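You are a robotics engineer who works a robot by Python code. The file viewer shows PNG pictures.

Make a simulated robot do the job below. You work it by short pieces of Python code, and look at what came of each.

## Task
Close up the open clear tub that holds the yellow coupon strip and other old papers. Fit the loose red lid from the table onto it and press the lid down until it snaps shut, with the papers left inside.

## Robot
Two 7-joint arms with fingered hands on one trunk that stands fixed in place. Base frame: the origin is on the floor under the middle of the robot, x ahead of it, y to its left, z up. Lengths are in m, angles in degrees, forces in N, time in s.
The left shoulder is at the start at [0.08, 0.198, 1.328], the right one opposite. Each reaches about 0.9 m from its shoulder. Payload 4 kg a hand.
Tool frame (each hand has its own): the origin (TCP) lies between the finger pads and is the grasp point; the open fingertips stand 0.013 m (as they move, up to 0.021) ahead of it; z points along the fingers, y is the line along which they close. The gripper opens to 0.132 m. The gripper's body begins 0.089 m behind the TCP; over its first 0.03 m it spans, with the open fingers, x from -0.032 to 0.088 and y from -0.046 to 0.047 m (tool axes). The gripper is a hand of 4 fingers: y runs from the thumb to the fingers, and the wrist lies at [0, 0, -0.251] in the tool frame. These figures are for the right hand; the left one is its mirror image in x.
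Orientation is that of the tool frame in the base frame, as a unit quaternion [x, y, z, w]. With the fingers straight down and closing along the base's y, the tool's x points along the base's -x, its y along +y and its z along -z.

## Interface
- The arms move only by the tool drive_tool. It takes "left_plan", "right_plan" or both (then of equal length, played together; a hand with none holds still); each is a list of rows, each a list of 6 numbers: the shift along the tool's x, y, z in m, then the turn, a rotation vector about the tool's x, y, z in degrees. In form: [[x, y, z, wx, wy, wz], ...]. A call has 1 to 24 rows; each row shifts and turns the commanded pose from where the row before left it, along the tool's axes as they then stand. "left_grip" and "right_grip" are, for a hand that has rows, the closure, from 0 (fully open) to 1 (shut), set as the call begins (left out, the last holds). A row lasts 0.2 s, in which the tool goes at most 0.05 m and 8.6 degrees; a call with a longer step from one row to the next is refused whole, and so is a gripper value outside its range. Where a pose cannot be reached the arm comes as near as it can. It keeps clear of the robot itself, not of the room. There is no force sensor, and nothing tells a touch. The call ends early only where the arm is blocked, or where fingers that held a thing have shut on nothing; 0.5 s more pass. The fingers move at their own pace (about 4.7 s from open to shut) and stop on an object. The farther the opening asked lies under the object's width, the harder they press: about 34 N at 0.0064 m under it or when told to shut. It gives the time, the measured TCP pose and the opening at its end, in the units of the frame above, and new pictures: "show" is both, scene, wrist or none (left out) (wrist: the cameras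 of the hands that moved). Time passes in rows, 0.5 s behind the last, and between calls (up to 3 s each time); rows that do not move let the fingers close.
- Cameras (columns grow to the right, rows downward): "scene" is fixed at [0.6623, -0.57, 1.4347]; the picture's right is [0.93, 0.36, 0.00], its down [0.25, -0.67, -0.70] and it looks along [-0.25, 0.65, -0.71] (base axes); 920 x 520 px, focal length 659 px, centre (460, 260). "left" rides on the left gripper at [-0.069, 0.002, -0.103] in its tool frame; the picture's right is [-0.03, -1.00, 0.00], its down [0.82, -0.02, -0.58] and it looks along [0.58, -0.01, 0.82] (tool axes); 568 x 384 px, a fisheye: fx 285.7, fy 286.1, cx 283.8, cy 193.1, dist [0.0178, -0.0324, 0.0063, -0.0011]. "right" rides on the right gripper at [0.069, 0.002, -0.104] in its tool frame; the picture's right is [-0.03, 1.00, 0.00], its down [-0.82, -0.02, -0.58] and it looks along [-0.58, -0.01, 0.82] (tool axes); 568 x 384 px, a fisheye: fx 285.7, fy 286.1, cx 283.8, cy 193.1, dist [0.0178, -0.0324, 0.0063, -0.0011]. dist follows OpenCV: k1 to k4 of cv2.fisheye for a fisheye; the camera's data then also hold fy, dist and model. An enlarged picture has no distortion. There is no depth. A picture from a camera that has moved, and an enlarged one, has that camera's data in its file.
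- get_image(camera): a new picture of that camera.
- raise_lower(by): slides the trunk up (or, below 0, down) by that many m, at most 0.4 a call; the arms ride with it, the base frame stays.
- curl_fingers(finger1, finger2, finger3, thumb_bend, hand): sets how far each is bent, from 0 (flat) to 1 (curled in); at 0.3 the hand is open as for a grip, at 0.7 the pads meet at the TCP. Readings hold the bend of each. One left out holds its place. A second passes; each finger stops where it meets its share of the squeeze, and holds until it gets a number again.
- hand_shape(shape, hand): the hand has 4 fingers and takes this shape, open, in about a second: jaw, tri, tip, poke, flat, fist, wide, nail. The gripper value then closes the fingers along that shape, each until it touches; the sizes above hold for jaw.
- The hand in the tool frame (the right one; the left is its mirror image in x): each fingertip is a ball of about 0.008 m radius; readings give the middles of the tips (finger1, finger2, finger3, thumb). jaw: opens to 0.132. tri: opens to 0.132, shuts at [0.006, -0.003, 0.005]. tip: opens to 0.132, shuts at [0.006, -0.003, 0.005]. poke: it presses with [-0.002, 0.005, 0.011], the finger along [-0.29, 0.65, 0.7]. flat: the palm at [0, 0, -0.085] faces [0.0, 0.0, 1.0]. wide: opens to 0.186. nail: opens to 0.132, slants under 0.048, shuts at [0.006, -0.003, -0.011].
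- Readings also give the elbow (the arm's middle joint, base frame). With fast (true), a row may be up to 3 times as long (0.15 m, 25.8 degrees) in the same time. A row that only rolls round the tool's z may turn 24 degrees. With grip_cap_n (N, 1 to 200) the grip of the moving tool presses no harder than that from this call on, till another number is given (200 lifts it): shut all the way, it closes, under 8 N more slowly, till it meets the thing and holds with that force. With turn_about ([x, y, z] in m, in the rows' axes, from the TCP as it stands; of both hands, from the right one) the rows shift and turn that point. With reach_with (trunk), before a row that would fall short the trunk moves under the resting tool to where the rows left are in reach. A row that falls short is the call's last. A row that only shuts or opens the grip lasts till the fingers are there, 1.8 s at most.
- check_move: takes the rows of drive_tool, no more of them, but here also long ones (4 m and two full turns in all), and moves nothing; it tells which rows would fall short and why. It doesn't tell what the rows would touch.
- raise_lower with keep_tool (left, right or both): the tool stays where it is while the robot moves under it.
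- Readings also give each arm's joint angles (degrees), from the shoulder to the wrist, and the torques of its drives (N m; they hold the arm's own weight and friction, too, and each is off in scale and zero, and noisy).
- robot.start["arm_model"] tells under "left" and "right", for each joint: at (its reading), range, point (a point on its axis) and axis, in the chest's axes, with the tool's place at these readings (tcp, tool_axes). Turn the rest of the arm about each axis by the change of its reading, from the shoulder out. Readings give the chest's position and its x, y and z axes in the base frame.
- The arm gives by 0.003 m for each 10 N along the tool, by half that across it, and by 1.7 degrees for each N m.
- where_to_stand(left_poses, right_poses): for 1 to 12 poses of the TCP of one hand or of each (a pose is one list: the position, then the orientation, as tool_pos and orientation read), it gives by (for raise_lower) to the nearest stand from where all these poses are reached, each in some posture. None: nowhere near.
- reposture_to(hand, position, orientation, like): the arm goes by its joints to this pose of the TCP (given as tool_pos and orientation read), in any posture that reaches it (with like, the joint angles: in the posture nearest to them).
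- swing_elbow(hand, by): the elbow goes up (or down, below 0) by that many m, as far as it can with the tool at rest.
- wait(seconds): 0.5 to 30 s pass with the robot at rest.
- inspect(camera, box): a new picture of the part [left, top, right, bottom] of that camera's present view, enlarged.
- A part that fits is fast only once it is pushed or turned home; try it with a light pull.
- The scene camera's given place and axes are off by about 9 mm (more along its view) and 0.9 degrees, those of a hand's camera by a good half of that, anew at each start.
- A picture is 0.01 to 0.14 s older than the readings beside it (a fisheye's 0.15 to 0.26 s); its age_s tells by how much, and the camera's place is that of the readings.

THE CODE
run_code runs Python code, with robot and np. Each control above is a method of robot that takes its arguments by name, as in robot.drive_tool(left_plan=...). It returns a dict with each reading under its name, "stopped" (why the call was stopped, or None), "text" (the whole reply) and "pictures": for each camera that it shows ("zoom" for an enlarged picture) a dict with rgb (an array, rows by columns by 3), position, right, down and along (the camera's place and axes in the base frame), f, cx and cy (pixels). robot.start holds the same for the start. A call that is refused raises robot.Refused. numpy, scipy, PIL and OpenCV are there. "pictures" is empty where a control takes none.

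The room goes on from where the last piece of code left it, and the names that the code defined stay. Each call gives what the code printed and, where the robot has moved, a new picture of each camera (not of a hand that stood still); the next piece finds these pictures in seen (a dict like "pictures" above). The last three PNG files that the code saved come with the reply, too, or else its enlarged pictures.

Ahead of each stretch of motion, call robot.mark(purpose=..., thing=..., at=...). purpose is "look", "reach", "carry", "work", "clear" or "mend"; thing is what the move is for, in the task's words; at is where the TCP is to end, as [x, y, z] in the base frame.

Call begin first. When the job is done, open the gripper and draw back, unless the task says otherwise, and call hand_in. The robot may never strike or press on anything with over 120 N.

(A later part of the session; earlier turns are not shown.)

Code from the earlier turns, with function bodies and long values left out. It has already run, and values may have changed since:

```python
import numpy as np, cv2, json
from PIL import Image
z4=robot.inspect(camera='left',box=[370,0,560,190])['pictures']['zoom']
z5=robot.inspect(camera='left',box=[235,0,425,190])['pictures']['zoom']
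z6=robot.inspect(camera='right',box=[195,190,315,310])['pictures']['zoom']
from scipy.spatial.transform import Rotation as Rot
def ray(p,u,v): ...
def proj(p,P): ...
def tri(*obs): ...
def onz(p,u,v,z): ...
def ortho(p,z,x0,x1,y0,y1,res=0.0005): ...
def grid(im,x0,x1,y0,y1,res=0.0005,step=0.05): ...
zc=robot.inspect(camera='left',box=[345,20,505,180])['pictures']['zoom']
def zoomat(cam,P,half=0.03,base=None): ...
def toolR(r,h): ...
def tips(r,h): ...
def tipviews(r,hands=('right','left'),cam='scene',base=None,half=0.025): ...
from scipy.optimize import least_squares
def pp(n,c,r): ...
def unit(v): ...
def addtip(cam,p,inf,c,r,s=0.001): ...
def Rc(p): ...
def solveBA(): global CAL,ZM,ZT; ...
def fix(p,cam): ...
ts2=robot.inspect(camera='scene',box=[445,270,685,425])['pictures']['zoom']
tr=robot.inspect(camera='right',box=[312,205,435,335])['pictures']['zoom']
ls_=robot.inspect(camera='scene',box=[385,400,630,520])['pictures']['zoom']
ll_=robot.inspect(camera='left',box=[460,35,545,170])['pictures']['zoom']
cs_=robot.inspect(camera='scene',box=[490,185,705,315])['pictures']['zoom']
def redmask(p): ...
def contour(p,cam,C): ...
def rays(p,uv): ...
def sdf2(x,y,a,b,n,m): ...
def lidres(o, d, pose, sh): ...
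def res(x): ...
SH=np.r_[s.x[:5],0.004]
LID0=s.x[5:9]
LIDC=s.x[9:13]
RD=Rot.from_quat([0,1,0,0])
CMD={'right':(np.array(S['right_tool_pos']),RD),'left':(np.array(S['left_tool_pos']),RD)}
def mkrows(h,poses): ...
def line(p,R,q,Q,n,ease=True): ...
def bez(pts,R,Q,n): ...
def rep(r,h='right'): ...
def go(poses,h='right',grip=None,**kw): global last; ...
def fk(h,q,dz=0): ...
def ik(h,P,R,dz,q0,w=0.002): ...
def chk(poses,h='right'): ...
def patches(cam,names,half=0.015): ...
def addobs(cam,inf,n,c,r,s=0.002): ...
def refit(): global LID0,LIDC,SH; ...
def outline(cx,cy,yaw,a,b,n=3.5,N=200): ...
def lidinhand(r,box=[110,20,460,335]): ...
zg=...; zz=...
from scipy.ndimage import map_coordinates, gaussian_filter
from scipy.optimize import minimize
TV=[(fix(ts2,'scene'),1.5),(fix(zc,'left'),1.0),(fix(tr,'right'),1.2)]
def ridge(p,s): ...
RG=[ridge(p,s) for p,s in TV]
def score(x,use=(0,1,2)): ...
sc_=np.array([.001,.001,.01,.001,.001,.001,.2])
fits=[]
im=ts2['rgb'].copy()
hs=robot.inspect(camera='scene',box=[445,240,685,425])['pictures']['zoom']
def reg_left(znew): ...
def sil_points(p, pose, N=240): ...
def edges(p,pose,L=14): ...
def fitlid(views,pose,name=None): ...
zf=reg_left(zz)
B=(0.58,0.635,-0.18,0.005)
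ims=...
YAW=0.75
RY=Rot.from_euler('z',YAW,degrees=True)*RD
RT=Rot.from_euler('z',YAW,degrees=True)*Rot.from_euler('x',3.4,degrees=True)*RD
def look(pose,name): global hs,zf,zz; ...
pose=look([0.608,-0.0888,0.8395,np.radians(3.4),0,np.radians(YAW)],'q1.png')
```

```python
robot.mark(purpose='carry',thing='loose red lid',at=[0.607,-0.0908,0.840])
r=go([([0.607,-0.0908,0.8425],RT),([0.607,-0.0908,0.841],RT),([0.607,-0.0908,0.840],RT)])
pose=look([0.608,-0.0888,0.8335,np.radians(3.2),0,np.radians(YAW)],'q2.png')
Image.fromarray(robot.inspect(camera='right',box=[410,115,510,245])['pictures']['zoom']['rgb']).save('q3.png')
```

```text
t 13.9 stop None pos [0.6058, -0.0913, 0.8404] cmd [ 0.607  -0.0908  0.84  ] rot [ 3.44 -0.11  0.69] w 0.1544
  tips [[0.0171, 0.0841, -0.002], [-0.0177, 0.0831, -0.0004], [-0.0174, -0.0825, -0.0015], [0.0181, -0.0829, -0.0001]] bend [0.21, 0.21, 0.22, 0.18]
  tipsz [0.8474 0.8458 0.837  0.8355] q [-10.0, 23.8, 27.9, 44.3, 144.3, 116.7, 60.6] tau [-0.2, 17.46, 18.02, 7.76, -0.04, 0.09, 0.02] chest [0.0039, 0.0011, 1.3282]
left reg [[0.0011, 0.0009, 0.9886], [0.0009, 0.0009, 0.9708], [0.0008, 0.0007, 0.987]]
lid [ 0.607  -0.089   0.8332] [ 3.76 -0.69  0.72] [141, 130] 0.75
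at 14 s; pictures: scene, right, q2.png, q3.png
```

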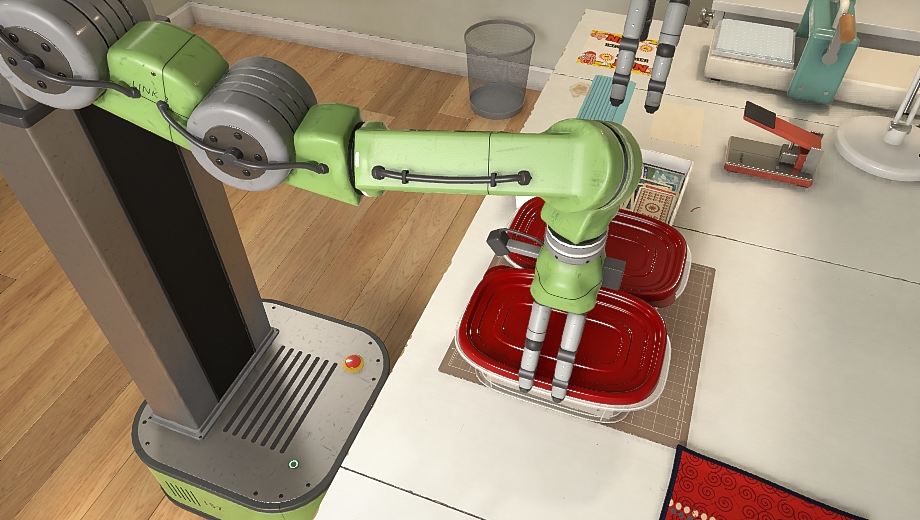

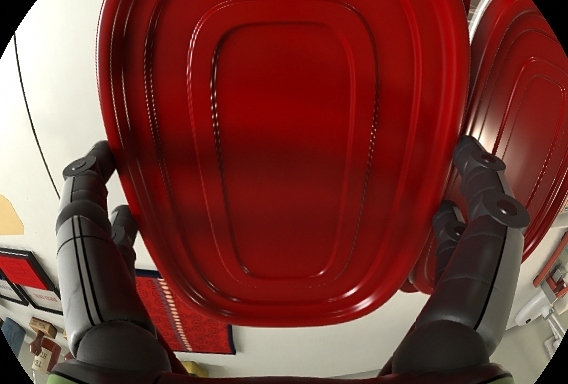

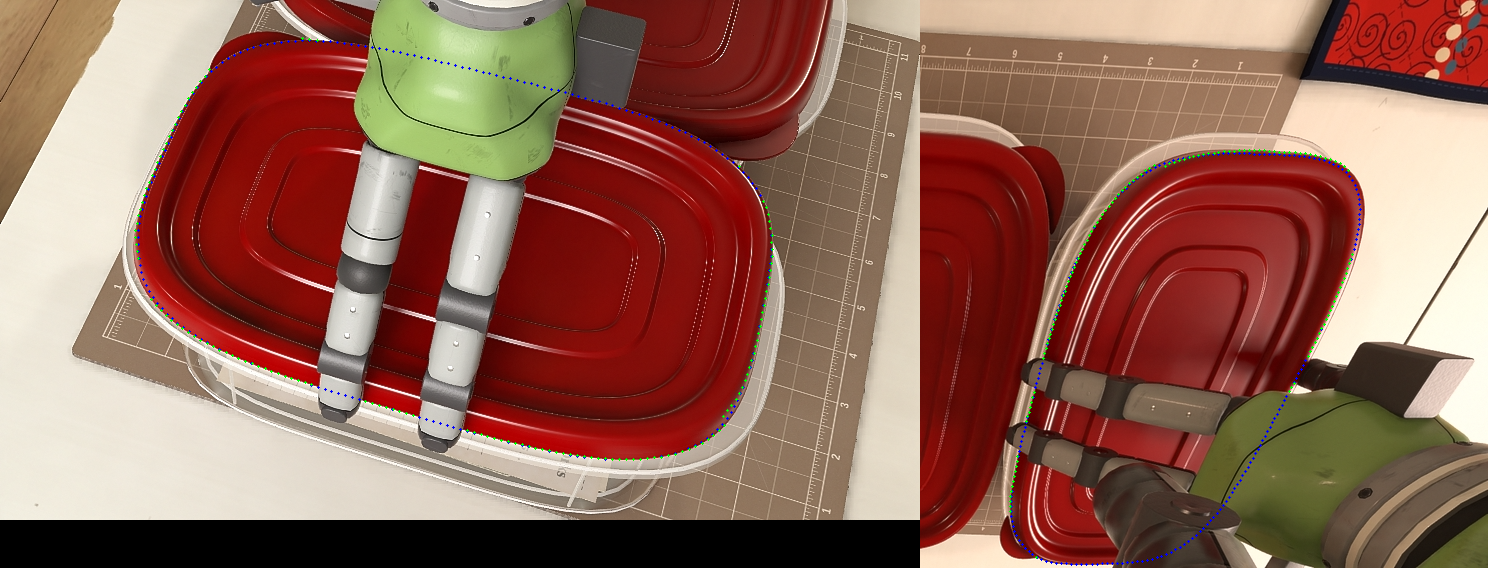

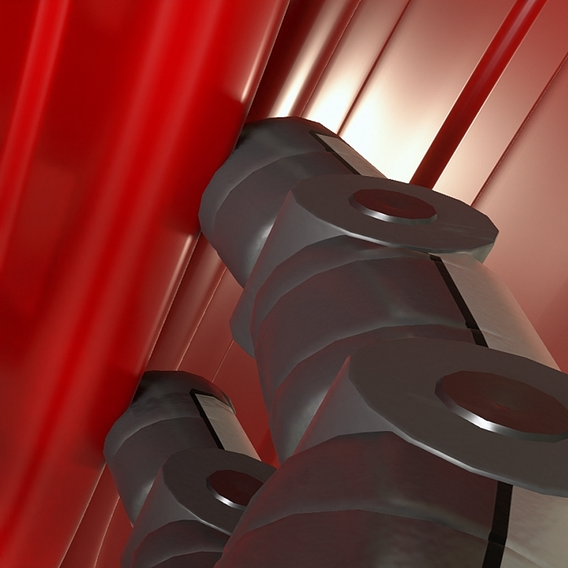

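```python
robot.mark(purpose='clear',thing='red lid',at=[0.607,-0.0908,0.840])
r=go([([0.6074,-0.0908,0.840],RT)]*3,grip=0.105)
pose=look([0.608,-0.0888,0.829,0,0,np.radians(YAW)],'q4.png')
```

```text
t 15.5 stop None pos [0.6063, -0.0917, 0.8403] cmd [ 0.6074 -0.0908  0.84  ] rot [ 3.44 -0.11  0.69] w 0.1666
  tips [[0.0183, 0.0915, -0.0061], [-0.0178, 0.0909, -0.0061], [-0.0174, -0.0902, -0.0059], [0.0179, -0.0908, -0.0058]] bend [0.14, 0.14, 0.14, 0.02]
  tipsz [0.8518 0.8519 0.8408 0.8406] q [-10.0, 23.9, 27.7, 44.2, 144.3, 116.6, 60.6] tau [-0.03, 16.82, 17.99, 8.34, 0.02, 0.06, 0.01] chest [0.0038, 0.0012, 1.3282]
left reg [[0.0011, 0.0008, 0.9941], [0.0009, 0.0009, 0.9834], [0.0007, 0.0006, 0.9865]]
lid [ 0.6082 -0.0886  0.8261] [0.34 0.64 1.02] [134, 143] 0.85
at 16 s; pictures: scene, right, q4.png
```

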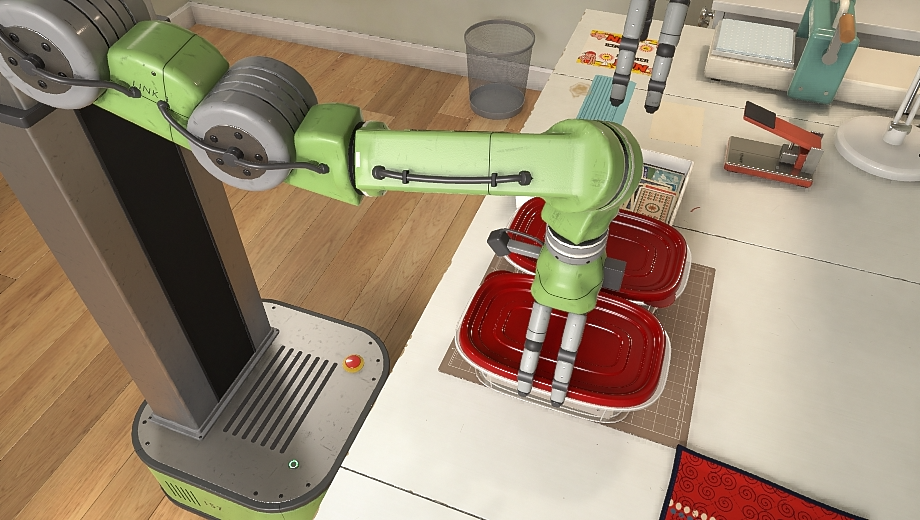

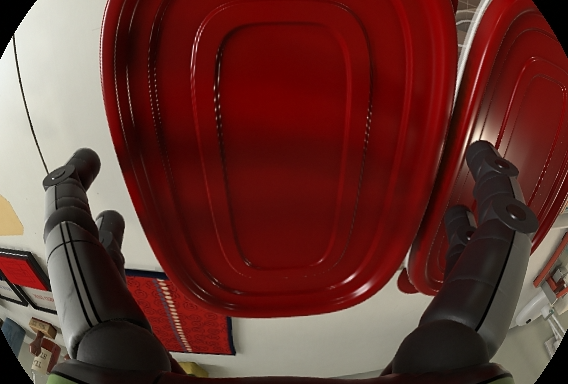

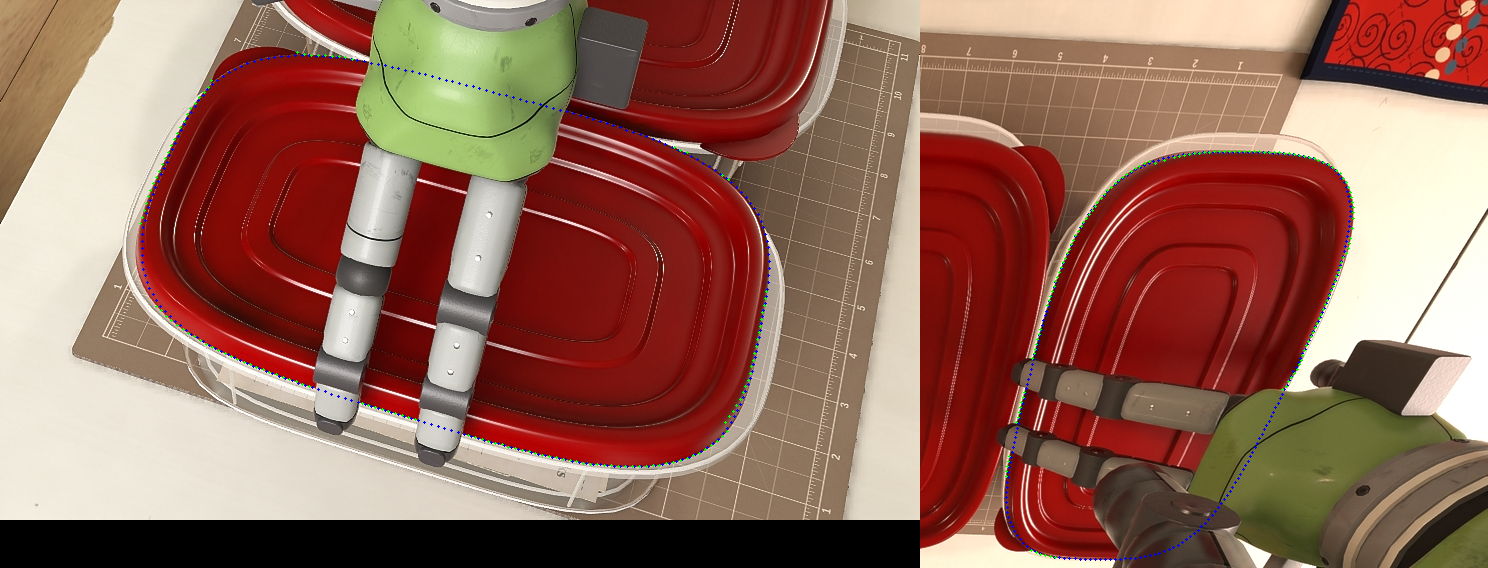

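```python
BOXES=[[450,315,530,385],[595,360,675,420],[610,295,690,355],[455,260,535,320]]
def closeups(): return [robot.inspect(camera='scene',box=b)['pictures']['zoom'] for b in BOXES]
ref=closeups();hs_ref=hs;zz_ref=zz
robot.mark(purpose='reach',thing='red lid',at=[0.608,-0.089,0.835])
r=go(line(*CMD['right'],[0.6085,-0.0888,0.870],RY,3),grip_cap_n=200)
r=robot.hand_shape(shape='fist',hand='right');rep(r)
r=go(line(*CMD['right'],[0.6085,-0.0888,0.836],RY,4))
r0=r
```

```text
t 17.2 stop None pos [0.6076, -0.0901, 0.8712] cmd [ 0.6085 -0.0888  0.87  ] rot [0.23 0.   0.57] w 0.1666
  tips [[0.0183, 0.0915, -0.0061], [-0.0178, 0.0909, -0.0061], [-0.0174, -0.0902, -0.0059], [0.0179, -0.0908, -0.0058]] bend [0.14, 0.14, 0.14, 0.02]
  tipsz [0.8777 0.8777 0.8767 0.8766] q [-11.5, 24.1, 31.8, 43.5, 137.4, 123.2, 58.2] tau [-0.01, 17.74, 17.66, 7.84, -0.01, -0.02, -0.03] chest [0.0038, 0.0013, 1.3282]
t 18.8 stop None pos [0.6076, -0.0902, 0.8712] cmd [ 0.6085 -0.0888  0.87  ] rot [0.23 0.   0.57] w 0.0002
  tips [[0.017, -0.0025, 0.0069], [-0.0174, -0.0054, 0.0029], [-0.0181, -0.0112, 0.0103], [0.0181, -0.0081, 0.0]] bend [0.73, 0.75, 0.66, 0.8]
  tipsz [0.8643 0.8683 0.8609 0.8712] q [-11.5, 24.1, 31.8, 43.5, 137.4, 123.2, 58.1] tau [-0.09, 17.43, 18.22, 7.94, -0.04, 0.02, -0.01] chest [0.0039, 0.0012, 1.3282]
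t 20.1 stop None pos [0.6067, -0.0888, 0.8387] cmd [ 0.6085 -0.0888  0.836 ] rot [0.11 0.11 0.57] w 0.0002
  tips [[0.018, -0.0124, -0.0004], [-0.0177, -0.0102, -0.0894], [-0.0182, 0.0185, -0.0356], [0.0184, -0.0192, -0.0042]] bend [0.78, 1.0, 0.95, 0.41]
  tipsz [0.8391 0.928  0.8743 0.8429] q [-11.6, 25.9, 26.2, 42.6, 141.4, 116.1, 62.3] tau [-0.41, 15.09, 16.05, 7.54, -0.01, 0.05, 0.03] chest [0.0034, 0.0013, 1.3283]
at 20 s; pictures: scene, right, 138_zoom.png, 139_zoom.png, 140_zoom.png
```

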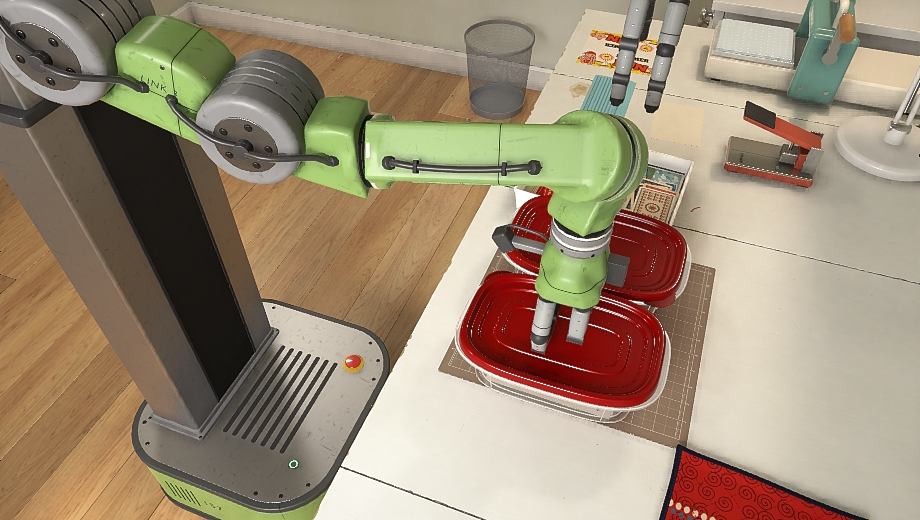

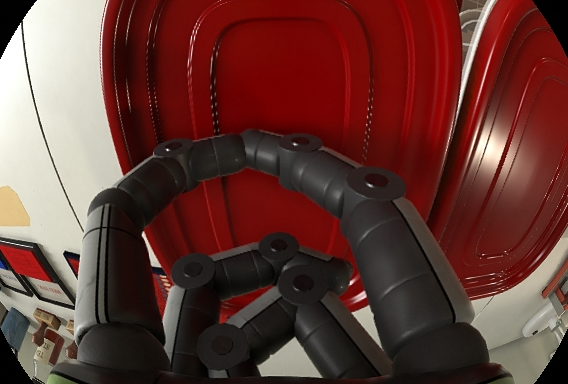

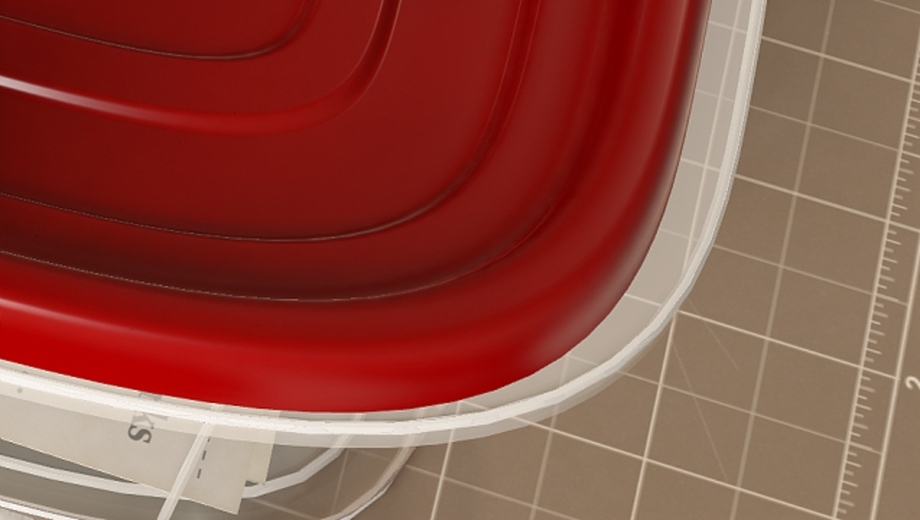

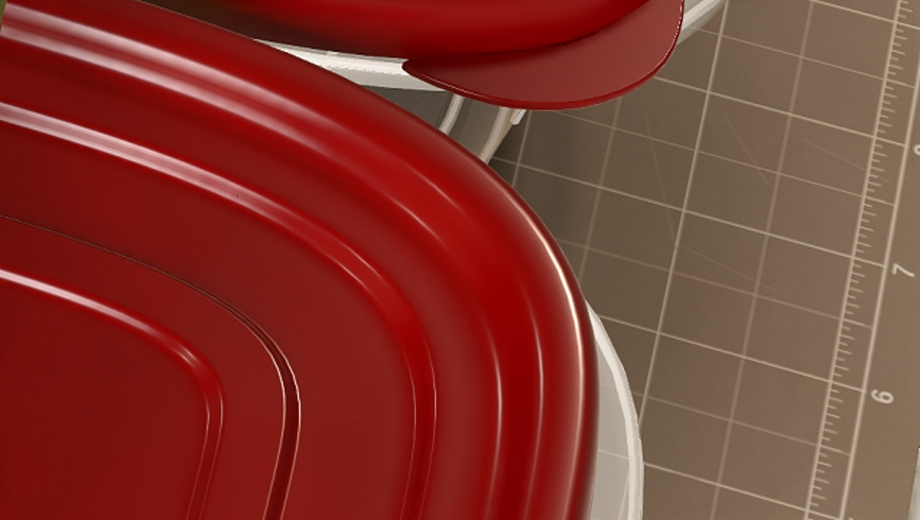

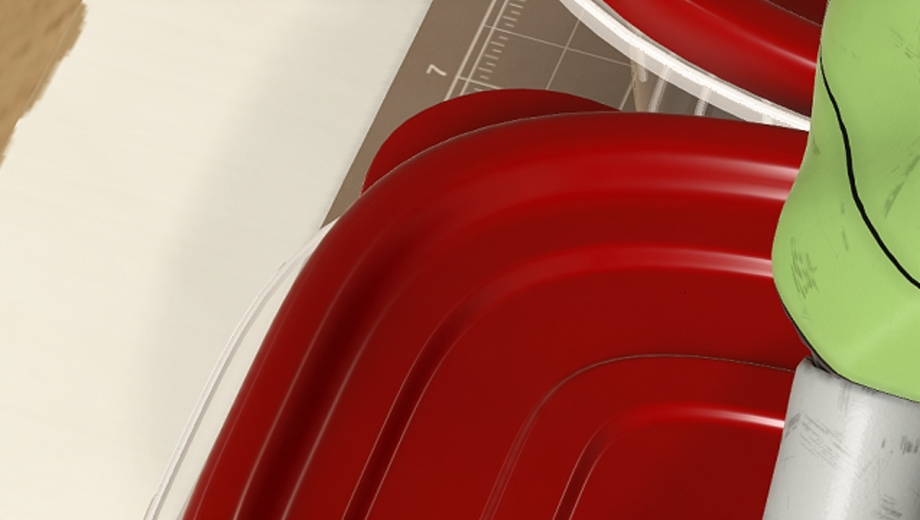

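```python
def force(r):
    t=np.array(r['right_joint torques'])[1:4];L=np.array([0.52,0.445,0.285]);return float(L@(np.array([17,18.2,8.3])-t)/(L@L))
def lidshift(a,b):
    out=[]
    for A,Bq in zip(a,b):
        f=lambda p:cv2.GaussianBlur(redmask(p).astype(np.float32),(0,0),4)
        W=np.eye(2,3,dtype=np.float32);m=np.ones(A['rgb'].shape[:2],np.uint8)
        i=len(out)
        if i in(0,3): m[:,700:]=0
        else: m[:,:150]=0
        cc,W=cv2.findTransformECC(f(A),f(Bq),W,cv2.MOTION_TRANSLATION,(3,100,1e-6),m);out.append((W[:,2]*0.78/A['f']*1000).round(2).tolist())
    return np.round(out,2).tolist()
print(force(r0),lidshift(ref,closeups()))
robot.mark(purpose='work',thing='red lid',at=[0.6085,-0.0888,0.822])
for z in (0.830,0.824):
    r=go(line(*CMD['right'],[0.6085,-0.0888,z],RY,2,ease=False));print('F',force(r),'shift mm',lidshift(ref,closeups()))
    if r['stopped'] or force(r)>55: break
pose=look(pose,'q5.png')
```

```text
3.941690166469571 [[-0.06, 0.75], [-0.23, 0.15], [0.1, -0.1], [0.11, 0.25]]
t 21.0 stop None pos [0.6076, -0.0884, 0.8375] cmd [ 0.6085 -0.0888  0.83  ] rot [0.   0.11 0.46] w 0.0002
  tips [[0.0175, -0.0128, -0.001], [-0.0177, -0.0102, -0.0894], [-0.0182, 0.0185, -0.0356], [0.0183, -0.0206, -0.0037]] bend [0.78, 1.0, 0.95, 0.58]
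  tipsz [0.8385 0.9269 0.8731 0.8412] q [-11.7, 27.0, 25.2, 41.8, 141.7, 115.3, 62.9] tau [0.71, 12.1, 11.93, 5.16, -0.29, -0.73, -0.1] chest [0.0014, 0.0005, 1.3283]
F 11.340034567452017 shift mm [[0.41, 1.03], [0.14, 0.96], [-0.0, 0.58], [0.5, 0.76]]
t 21.9 stop None pos [0.6079, -0.0873, 0.8336] cmd [ 0.6085 -0.0888  0.824 ] rot [-0.11  0.11  0.34] w 0.0002
  tips [[0.0179, -0.0136, -0.0028], [-0.0181, -0.0089, -0.0888], [-0.0182, 0.0185, -0.0356], [0.0172, -0.0214, -0.0053]] bend [0.8, 1.0, 0.95, 0.42]
  tipsz [0.8365 0.9224 0.8691 0.839 ] q [-11.8, 27.6, 24.3, 41.4, 142.1, 114.4, 63.6] tau [1.11, 9.0, 8.35, 2.72, -0.7, -0.8, -0.11] chest [0.0025, 0.0006, 1.3287]
F 18.436368598198854 shift mm [[0.58, 1.81], [0.52, 1.77], [0.2, 0.94], [0.77, 1.26]]
left reg [[-0.0018, 0.0007, 0.8334], [-0.0019, 0.0009, 0.983], [-0.002, 0.0009, 0.9829]]
lid [ 0.6088 -0.0894  0.8249] [0.53 0.98 1.27] [157, 153] 0.74
at 22 s; pictures: scene, right, q5.png
```

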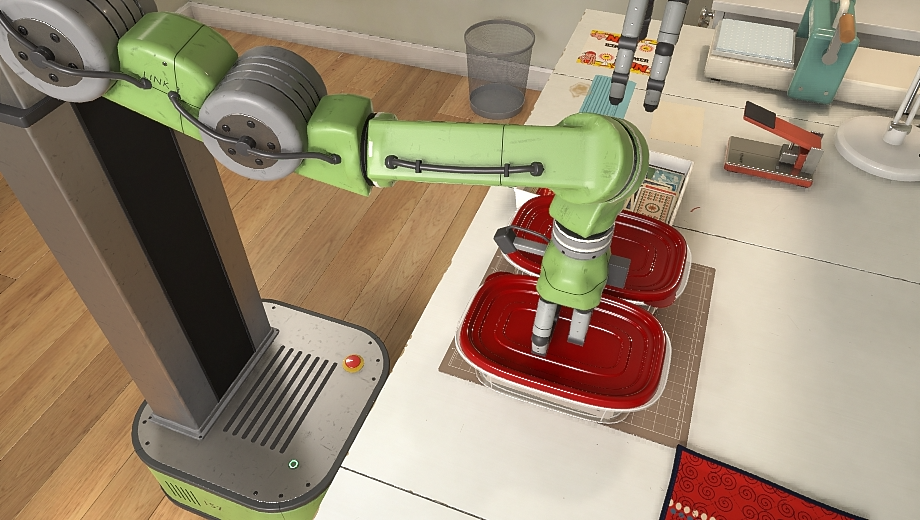

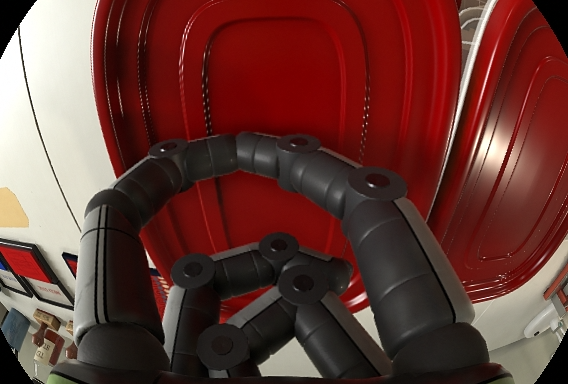

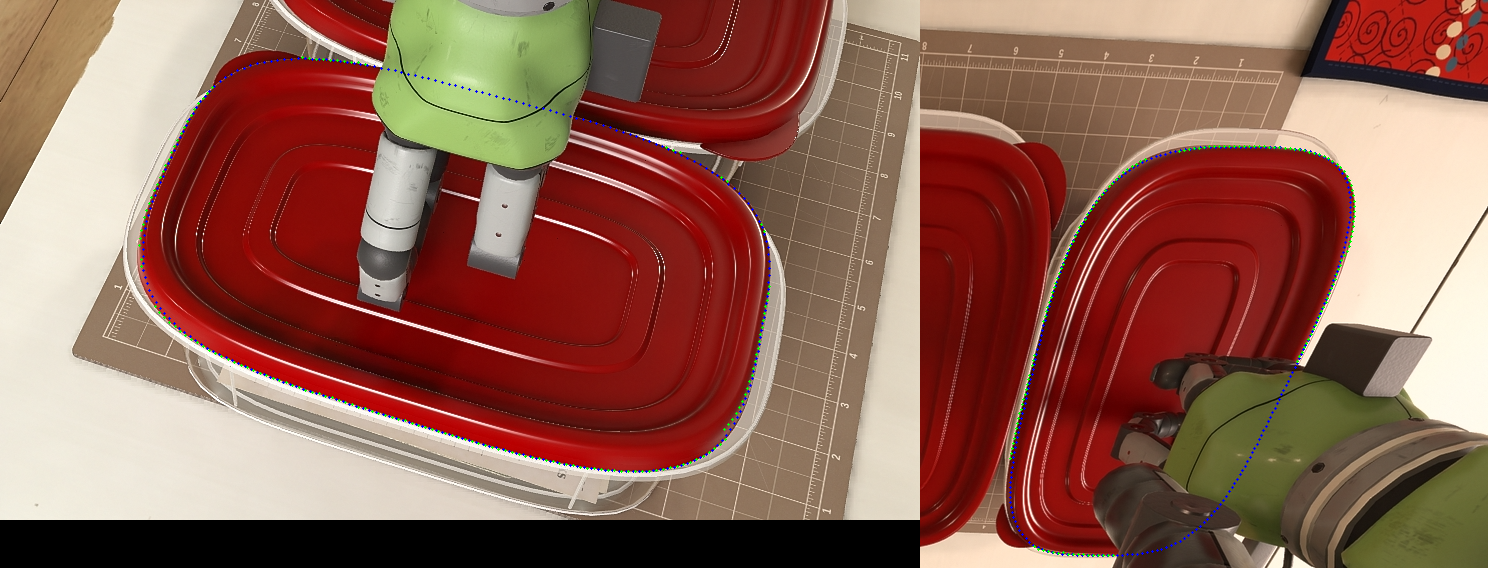

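```python
robot.mark(purpose='work',thing='red lid',at=[0.6085,-0.0888,0.812])
for z in (0.818,0.812):
    r=go(line(*CMD['right'],[0.6085,-0.0888,z],RY,2,ease=False));cu=closeups();print('F',force(r),'shift mm',lidshift(ref,cu))
    if r['stopped'] or force(r)>55: break
pose=look(pose,'q6.png')
Image.fromarray(np.vstack([np.hstack([ref[i]['rgb'],cu[i]['rgb']]) for i in (0,1)])).save('q7.png')
```

```text
t 22.8 stop None pos [0.609, -0.0866, 0.8324] cmd [ 0.6085 -0.0888  0.818 ] rot [-0.34  0.    0.46] w 0.0002
  tips [[0.0183, -0.0126, -0.0057], [-0.0182, -0.0087, -0.0885], [-0.0182, 0.0185, -0.0356], [0.0172, -0.0214, -0.0053]] bend [0.8, 1.0, 0.95, 0.41]
  tipsz [0.8382 0.921  0.8679 0.8378] q [-11.8, 28.5, 23.3, 40.7, 142.5, 113.4, 64.1] tau [0.84, 7.8, 6.06, 1.1, -0.48, -1.31, -0.12] chest [0.0011, 0.0019, 1.3277]
F 22.265623578640955 shift mm [[0.72, 2.17], [0.76, 2.14], [0.35, 1.16], [0.95, 1.54]]
t 23.7 stop None pos [0.6083, -0.0884, 0.8294] cmd [ 0.6085 -0.0888  0.812 ] rot [-0.57  0.11  0.34] w 0.0002
  tips [[0.0184, -0.0128, -0.0075], [-0.0182, -0.0087, -0.0885], [-0.0182, 0.0185, -0.0356], [0.0188, -0.0208, -0.0078]] bend [0.81, 1.0, 0.95, 0.43]
  tipsz [0.8371 0.9179 0.8648 0.8374] q [-11.8, 29.3, 22.4, 40.1, 142.6, 112.5, 64.6] tau [-0.35, 3.92, 0.58, -1.69, 0.53, -0.87, -0.03] chest [-0.0011, 0.0022, 1.3278]
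F 31.81961248066952 shift mm [[1.04, 2.39], [1.14, 2.32], [0.62, 1.28], [1.23, 1.75]]
left reg [[-0.0011, 0.0001, 0.986], [-0.0012, 0.0001, 0.9633], [-0.0013, -0.0001, 0.9619]]
lid [ 0.6094 -0.0897  0.8246] [0.56 0.74 1.1 ] [158, 150] 0.74
at 24 s; pictures: scene, right, q6.png, q7.png
```

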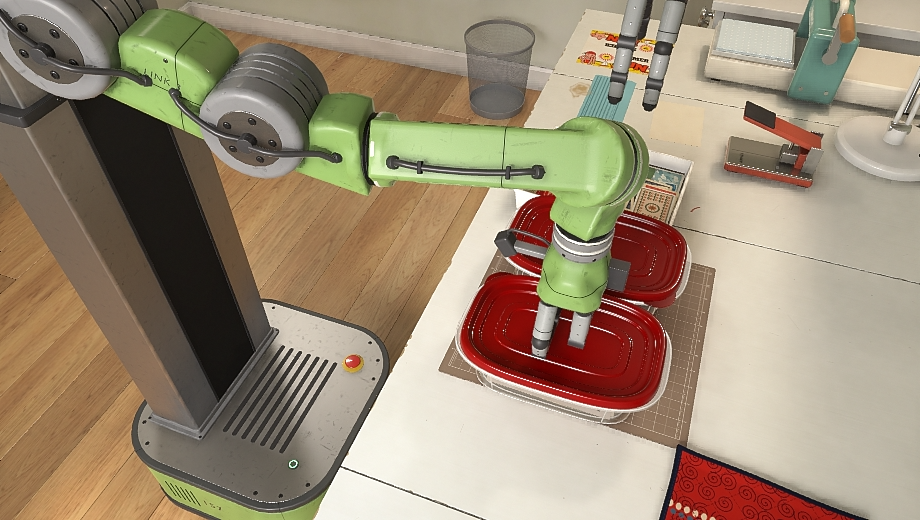

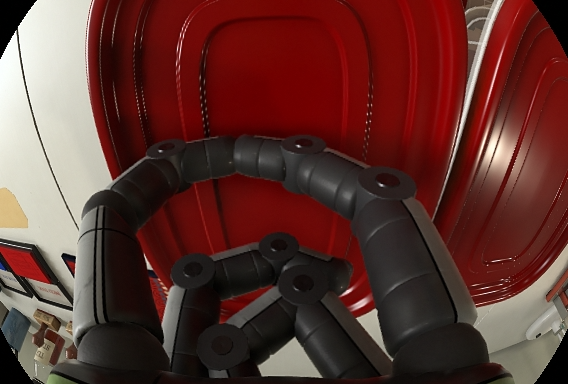

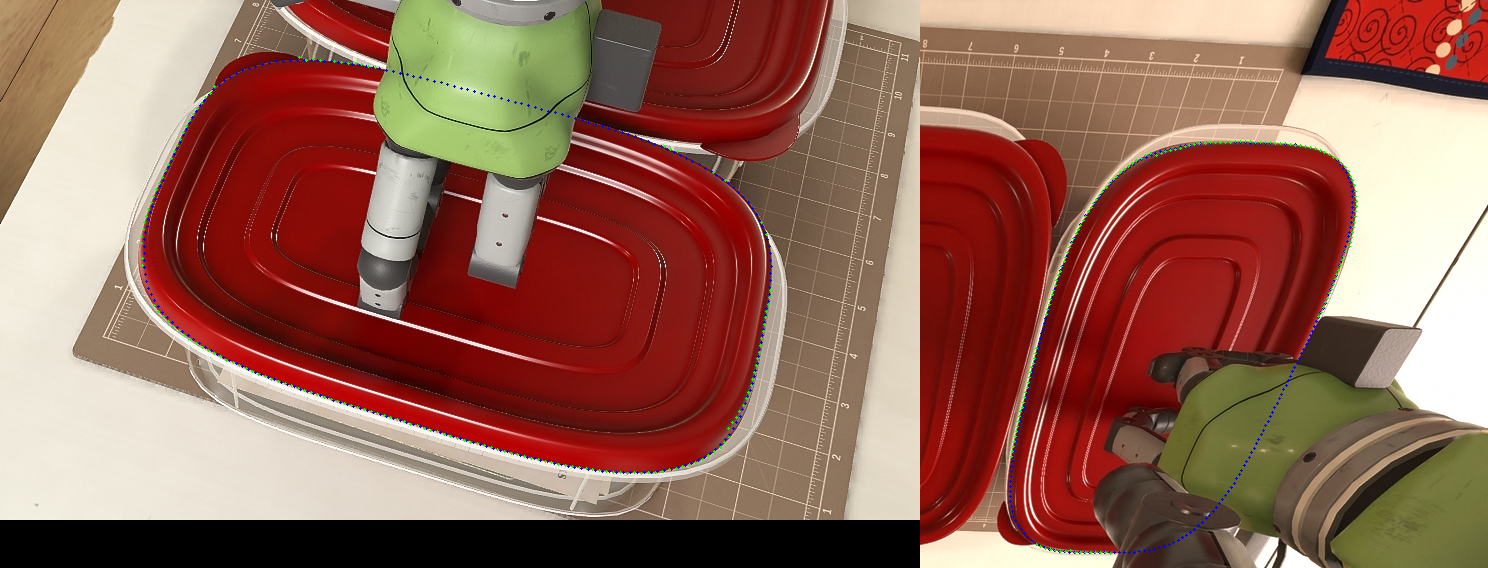

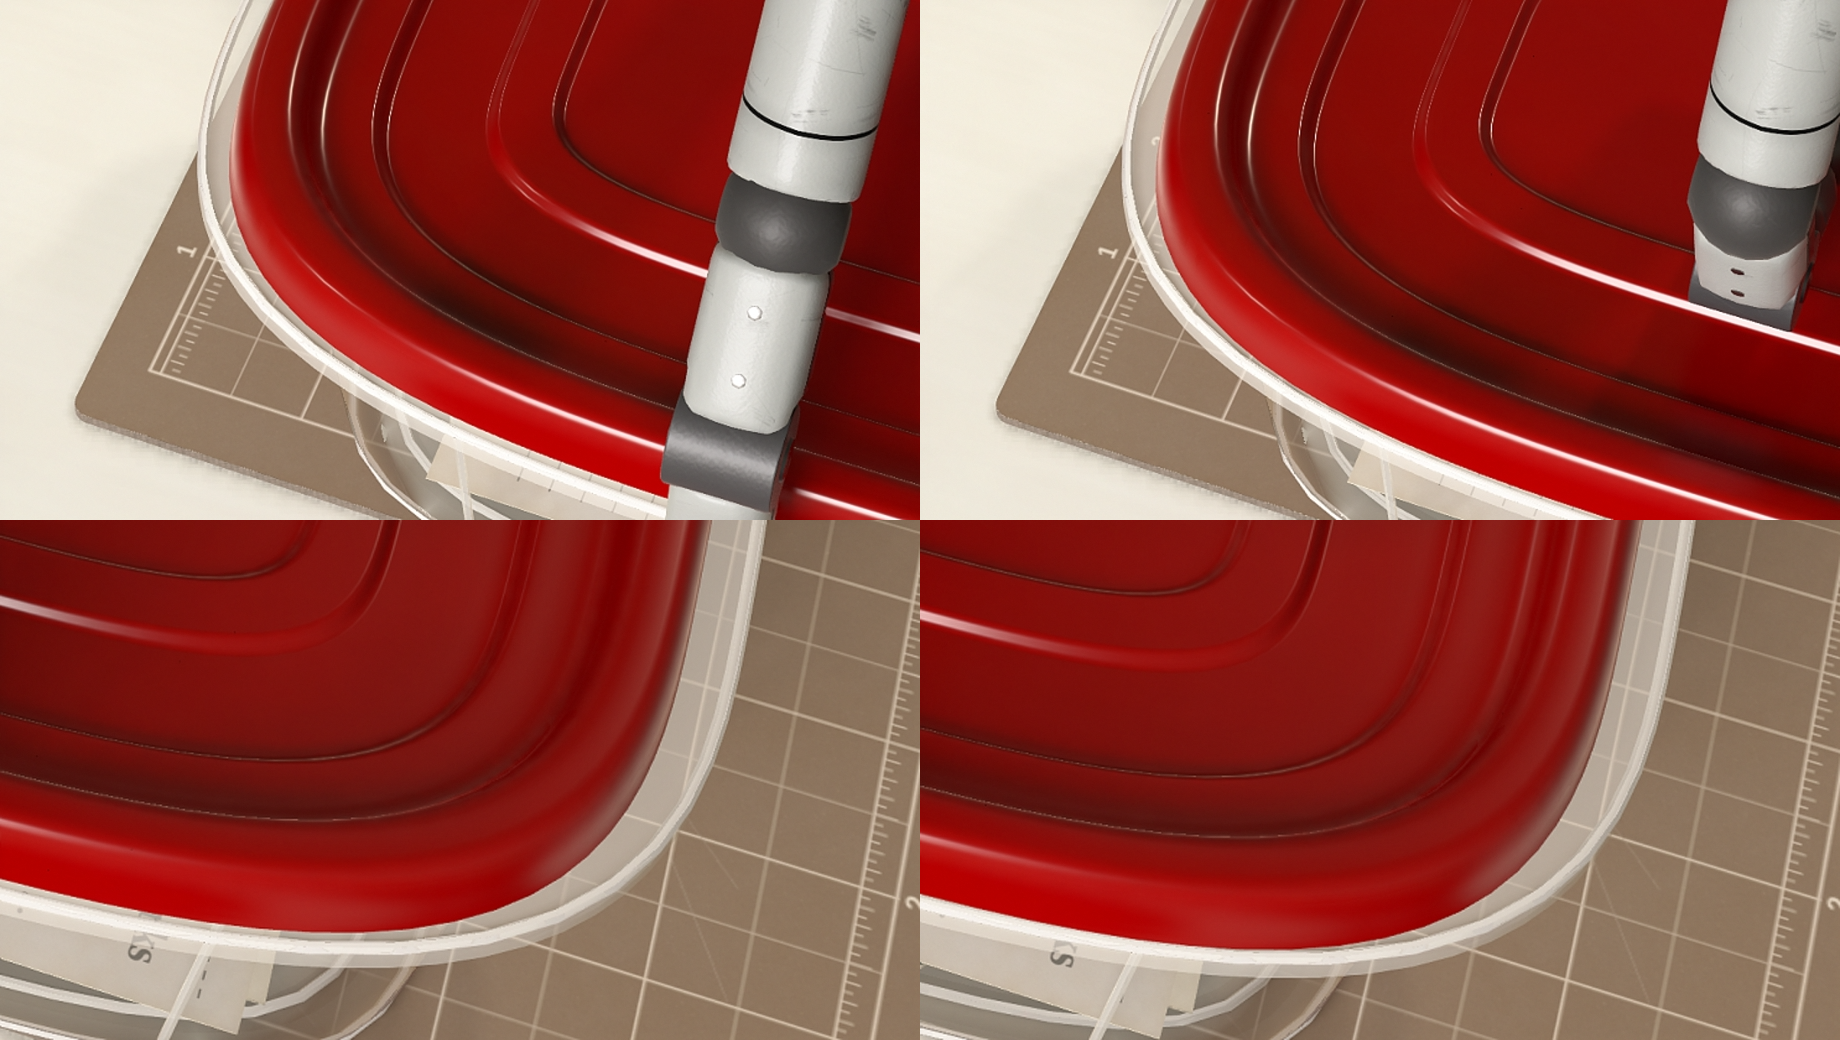

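```python
robot.mark(purpose='work',thing='red lid',at=[0.6085,-0.0888,0.806])
r=go(line(*CMD['right'],[0.6085,-0.0888,0.806],RY,2,ease=False));cu=closeups();print('F',force(r),'shift mm',lidshift(ref,cu))
robot.mark(purpose='clear',thing='red lid',at=[0.6085,-0.0888,0.872])
r=go(line(*CMD['right'],[0.6085,-0.0888,0.872],RY,5));cu2=closeups();print('F',force(r),'shift mm',lidshift(ref,cu2))
pose=look(pose,'q8.png')
Image.fromarray(np.vstack([np.hstack([ref[i]['rgb'],cu2[i]['rgb']]) for i in (0,1)])).save('q9.png')
```

```text
t 24.6 stop None pos [0.6102, -0.0898, 0.8266] cmd [ 0.6085 -0.0888  0.806 ] rot [-0.92  0.    0.34] w 0.0002
  tips [[0.0179, -0.0123, -0.0097], [-0.0187, -0.0082, -0.0888], [-0.0182, 0.0185, -0.0356], [0.0193, -0.0202, -0.009]] bend [0.81, 1.0, 0.95, 0.43]
  tipsz [0.8365 0.9155 0.8619 0.8359] q [-11.9, 29.8, 21.7, 39.7, 142.8, 111.7, 65.0] tau [-1.5, 0.61, -2.85, -4.14, 1.19, -0.69, -0.01] chest [-0.003, -0.0004, 1.3281]
F 38.99836259437825 shift mm [[1.43, 2.35], [1.52, 2.26], [0.96, 1.23], [1.56, 1.77]]
t 26.1 stop None pos [0.6061, -0.0899, 0.8737] cmd [ 0.6085 -0.0888  0.872 ] rot [ 0.11 -0.23  0.69] w 0.0002
  tips [[0.0179, -0.0156, -0.0866], [-0.0187, -0.0082, -0.0888], [-0.0182, 0.0185, -0.0356], [0.0187, -0.0069, -0.0026]] bend [1.0, 1.0, 0.95, 0.68]
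  tipsz [0.9602 0.9626 0.9094 0.8762] q [-11.6, 23.6, 31.9, 44.6, 136.7, 124.2, 57.6] tau [-0.33, 17.32, 18.46, 8.01, -0.1, 0.11, -0.02] chest [0.0051, 0.001, 1.3277]
F -0.3628672791776596 shift mm [[2.31, -1.66], [1.61, -2.0], [1.49, -1.14], [1.74, -0.82]]
left reg [[-0.002, -0.0007, 0.9872], [-0.0022, -0.0008, 0.9854], [-0.0023, -0.0011, 0.9832]]
lid [ 0.6091 -0.085   0.8245] [0.32 0.39 0.78] [153, 139] 0.62
at 26 s; pictures: scene, right, left, q8.png, q9.png
```

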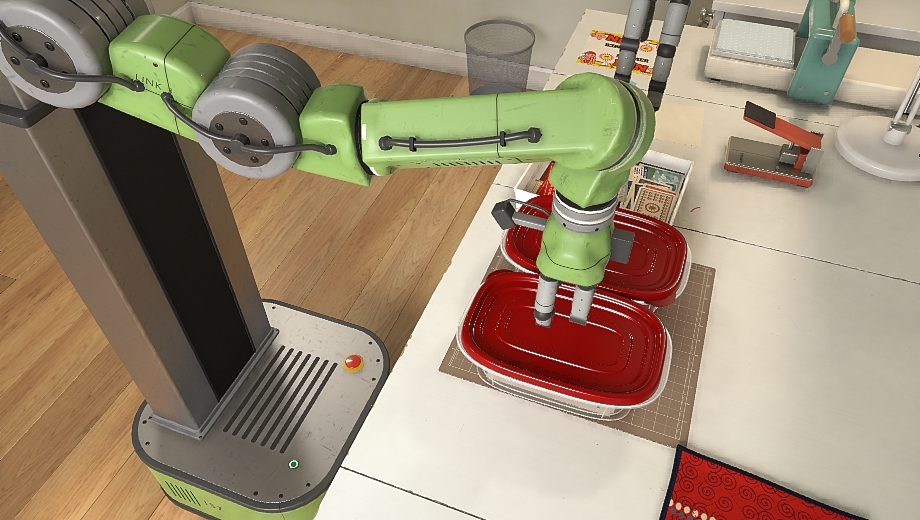

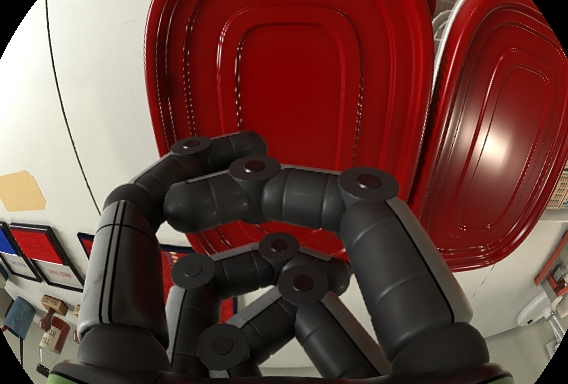

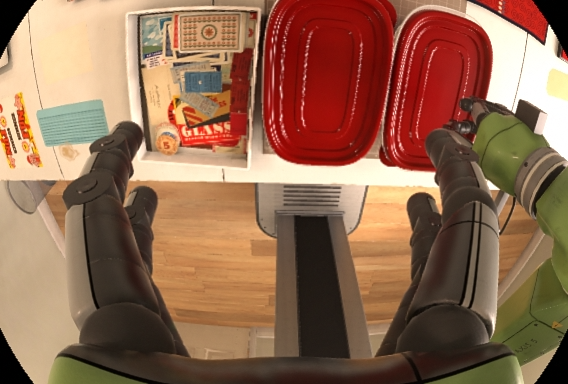

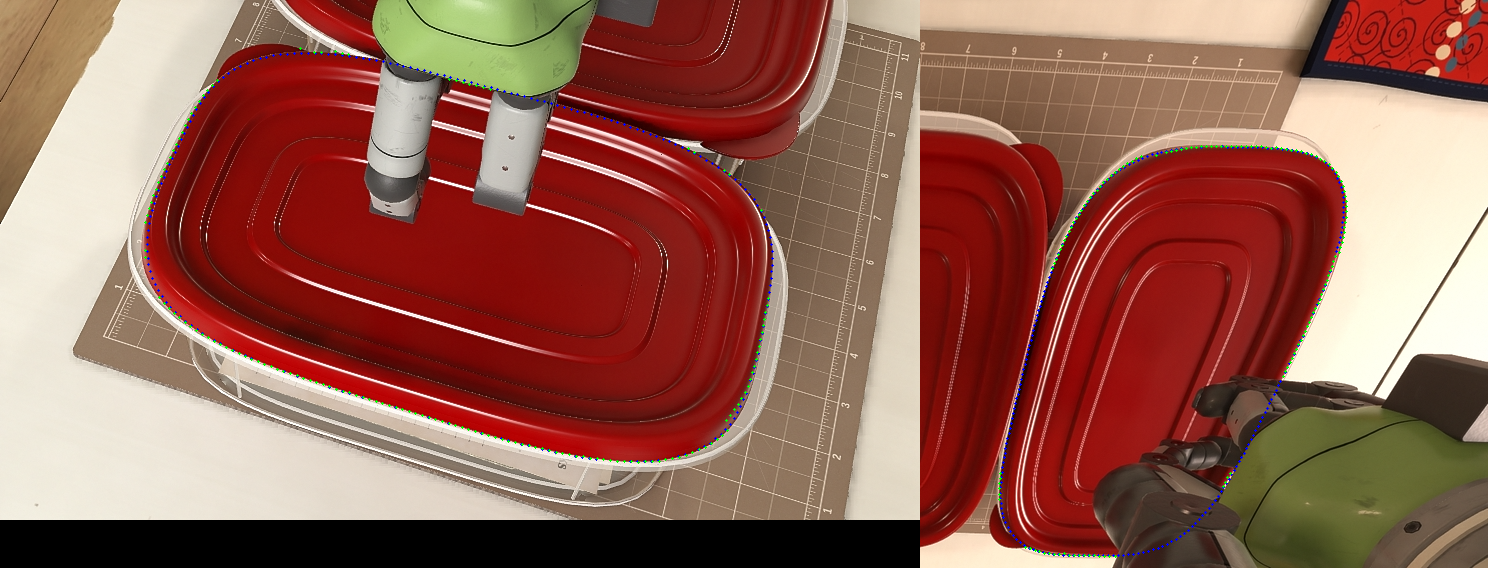

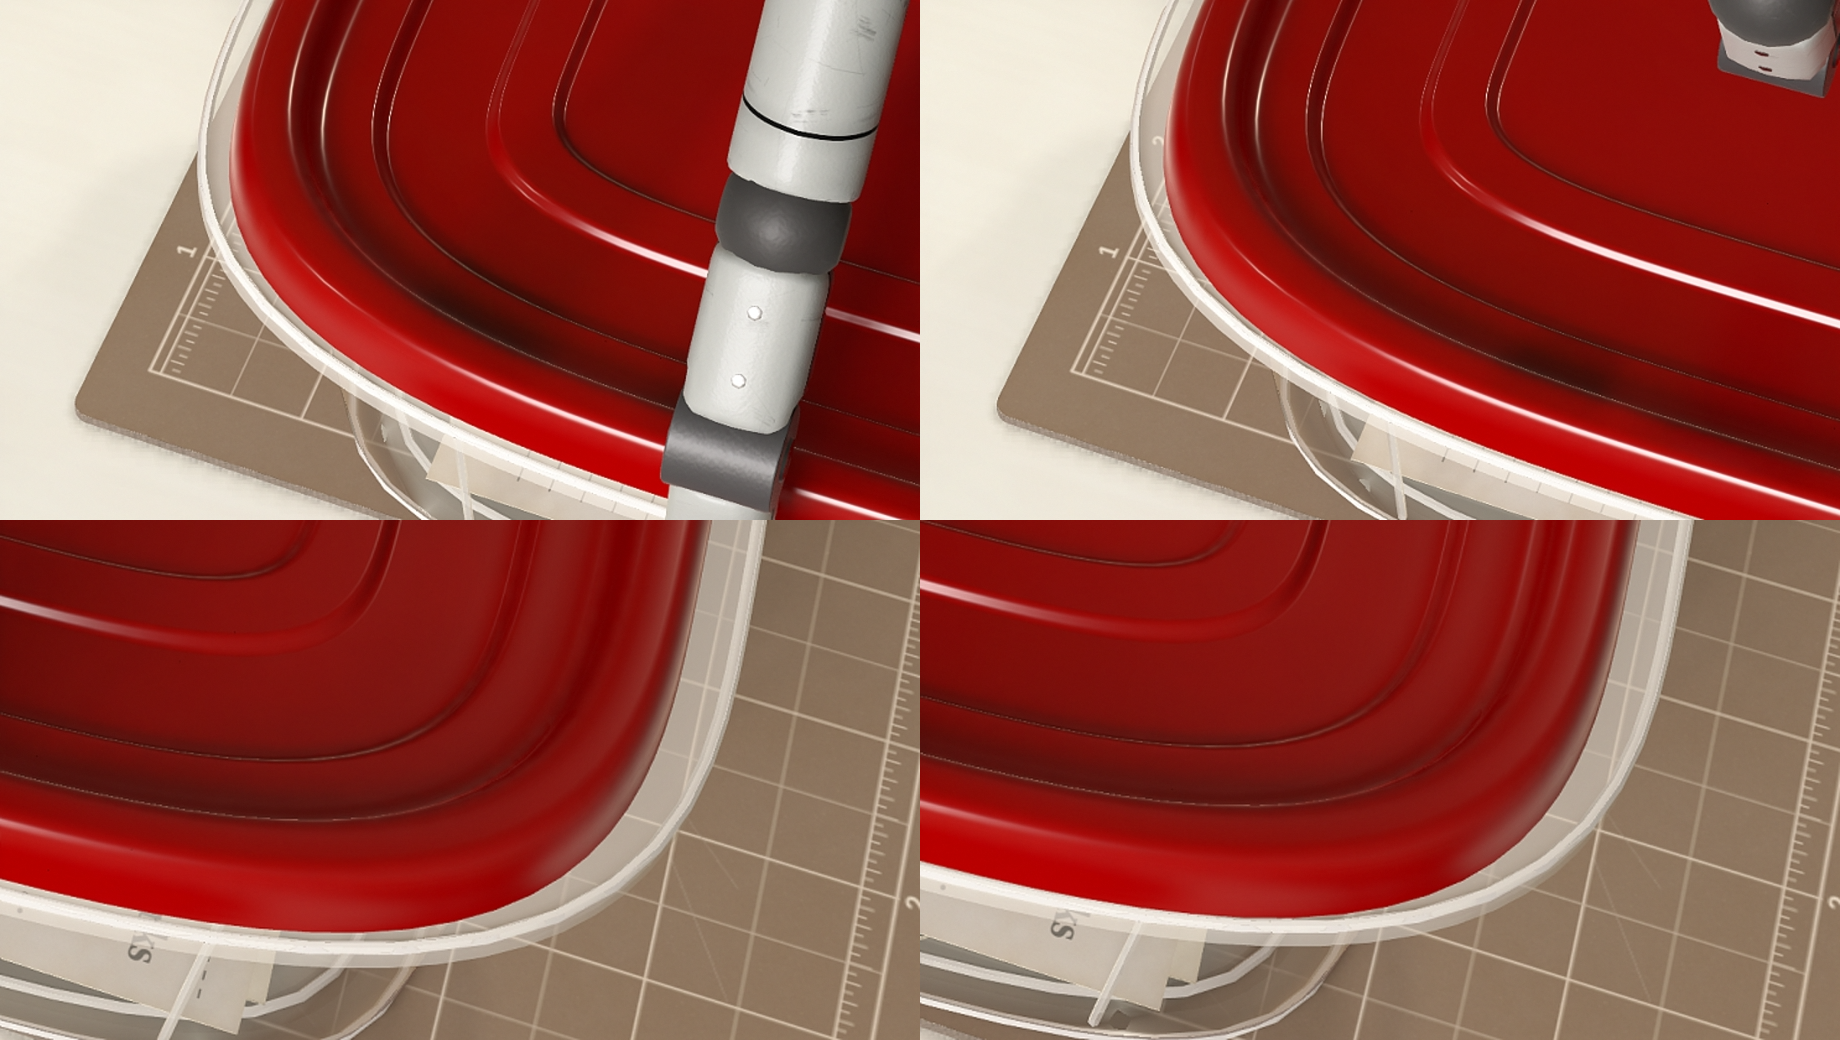

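```python
PE=[0.53,-0.27,0.96]
path=bez([CMD['right'][0],[0.60,-0.11,0.93],PE],RY,RD,7);c=chk(path);print(c)
if c.startswith('every'):
    robot.mark(purpose='clear',thing='red lid',at=PE)
    r=go(path);r=robot.hand_shape(shape='jaw',hand='right');rep(r)
zz=robot.inspect(camera='left',box=[345,0,505,175])['pictures']['zoom'];zf2=reg_left(zz)
zb2=robot.inspect(camera='left',box=[250,0,505,185])['pictures']['zoom']
Image.fromarray(np.hstack([zb2['rgb'],zz['rgb']])).save('f1.png')
pr=robot.get_image(camera='right')['pictures']['right']
uv=proj(pr,np.array([[x,y,z] for x in(0.485,0.735) for y in(-0.17,0) for z in (0.763,0.838)]));print(uv.min(0),uv.max(0))
l,t=np.maximum(uv.min(0),0);rr,b=np.minimum(uv.max(0),[568,384])
Image.fromarray(robot.inspect(camera='right',box=[int(l),int(t),int(rr),int(b)])['pictures']['zoom']['rgb']).save('f2.png')
Image.fromarray(np.vstack([np.hstack([ref[i]['rgb'],cu2[i]['rgb']]) for i in (2,3)])).save('f3.png')
```

```text
every row is in reach
t 28.2 stop None pos [0.5276, -0.2707, 0.961] cmd [ 0.53 -0.27  0.96] rot [0.11 0.11 0.11] w 0.0002
  tips [[0.0185, -0.0162, -0.0884], [-0.0177, -0.0095, -0.0875], [-0.0182, 0.0185, -0.0356], [0.0179, -0.0075, -0.0072]] bend [1.0, 1.0, 0.95, 0.66]
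  tipsz [1.0494 1.0484 0.9966 0.9682] q [9.5, -3.5, 68.6, 48.8, 117.5, 151.0, 17.7] tau [-0.49, 13.06, 18.78, 7.49, -0.13, 0.05, 0.04] chest [0.0039, 0.0001, 1.3285]
t 29.1 stop None pos [0.5275, -0.2707, 0.9612] cmd [ 0.53 -0.27  0.96] rot [0.11 0.11 0.11] w 0.132
  tips [[0.0181, 0.0643, 0.0101], [-0.0177, 0.0638, 0.0102], [-0.0181, -0.0671, 0.0073], [0.0184, -0.079, 0.0025]] bend [0.35, 0.35, 0.34, 0.25]
  tipsz [0.9513 0.9511 0.9537 0.9586] q [9.4, -3.5, 68.7, 48.8, 117.4, 151.0, 17.7] tau [-0.06, 12.47, 18.85, 7.89, -0.02, 0.12, -0.03] chest [0.0039, -0.0, 1.3285]
left reg [[-0.0013, 0.0002, 0.9671], [-0.0015, 0.0002, 0.9521], [-0.0015, -0.0001, 0.9832]]
[357.08489665  45.99957311] [540.9552351  268.69274539]
at 29 s; pictures: scene, right, f1.png, f2.png, f3.png
```

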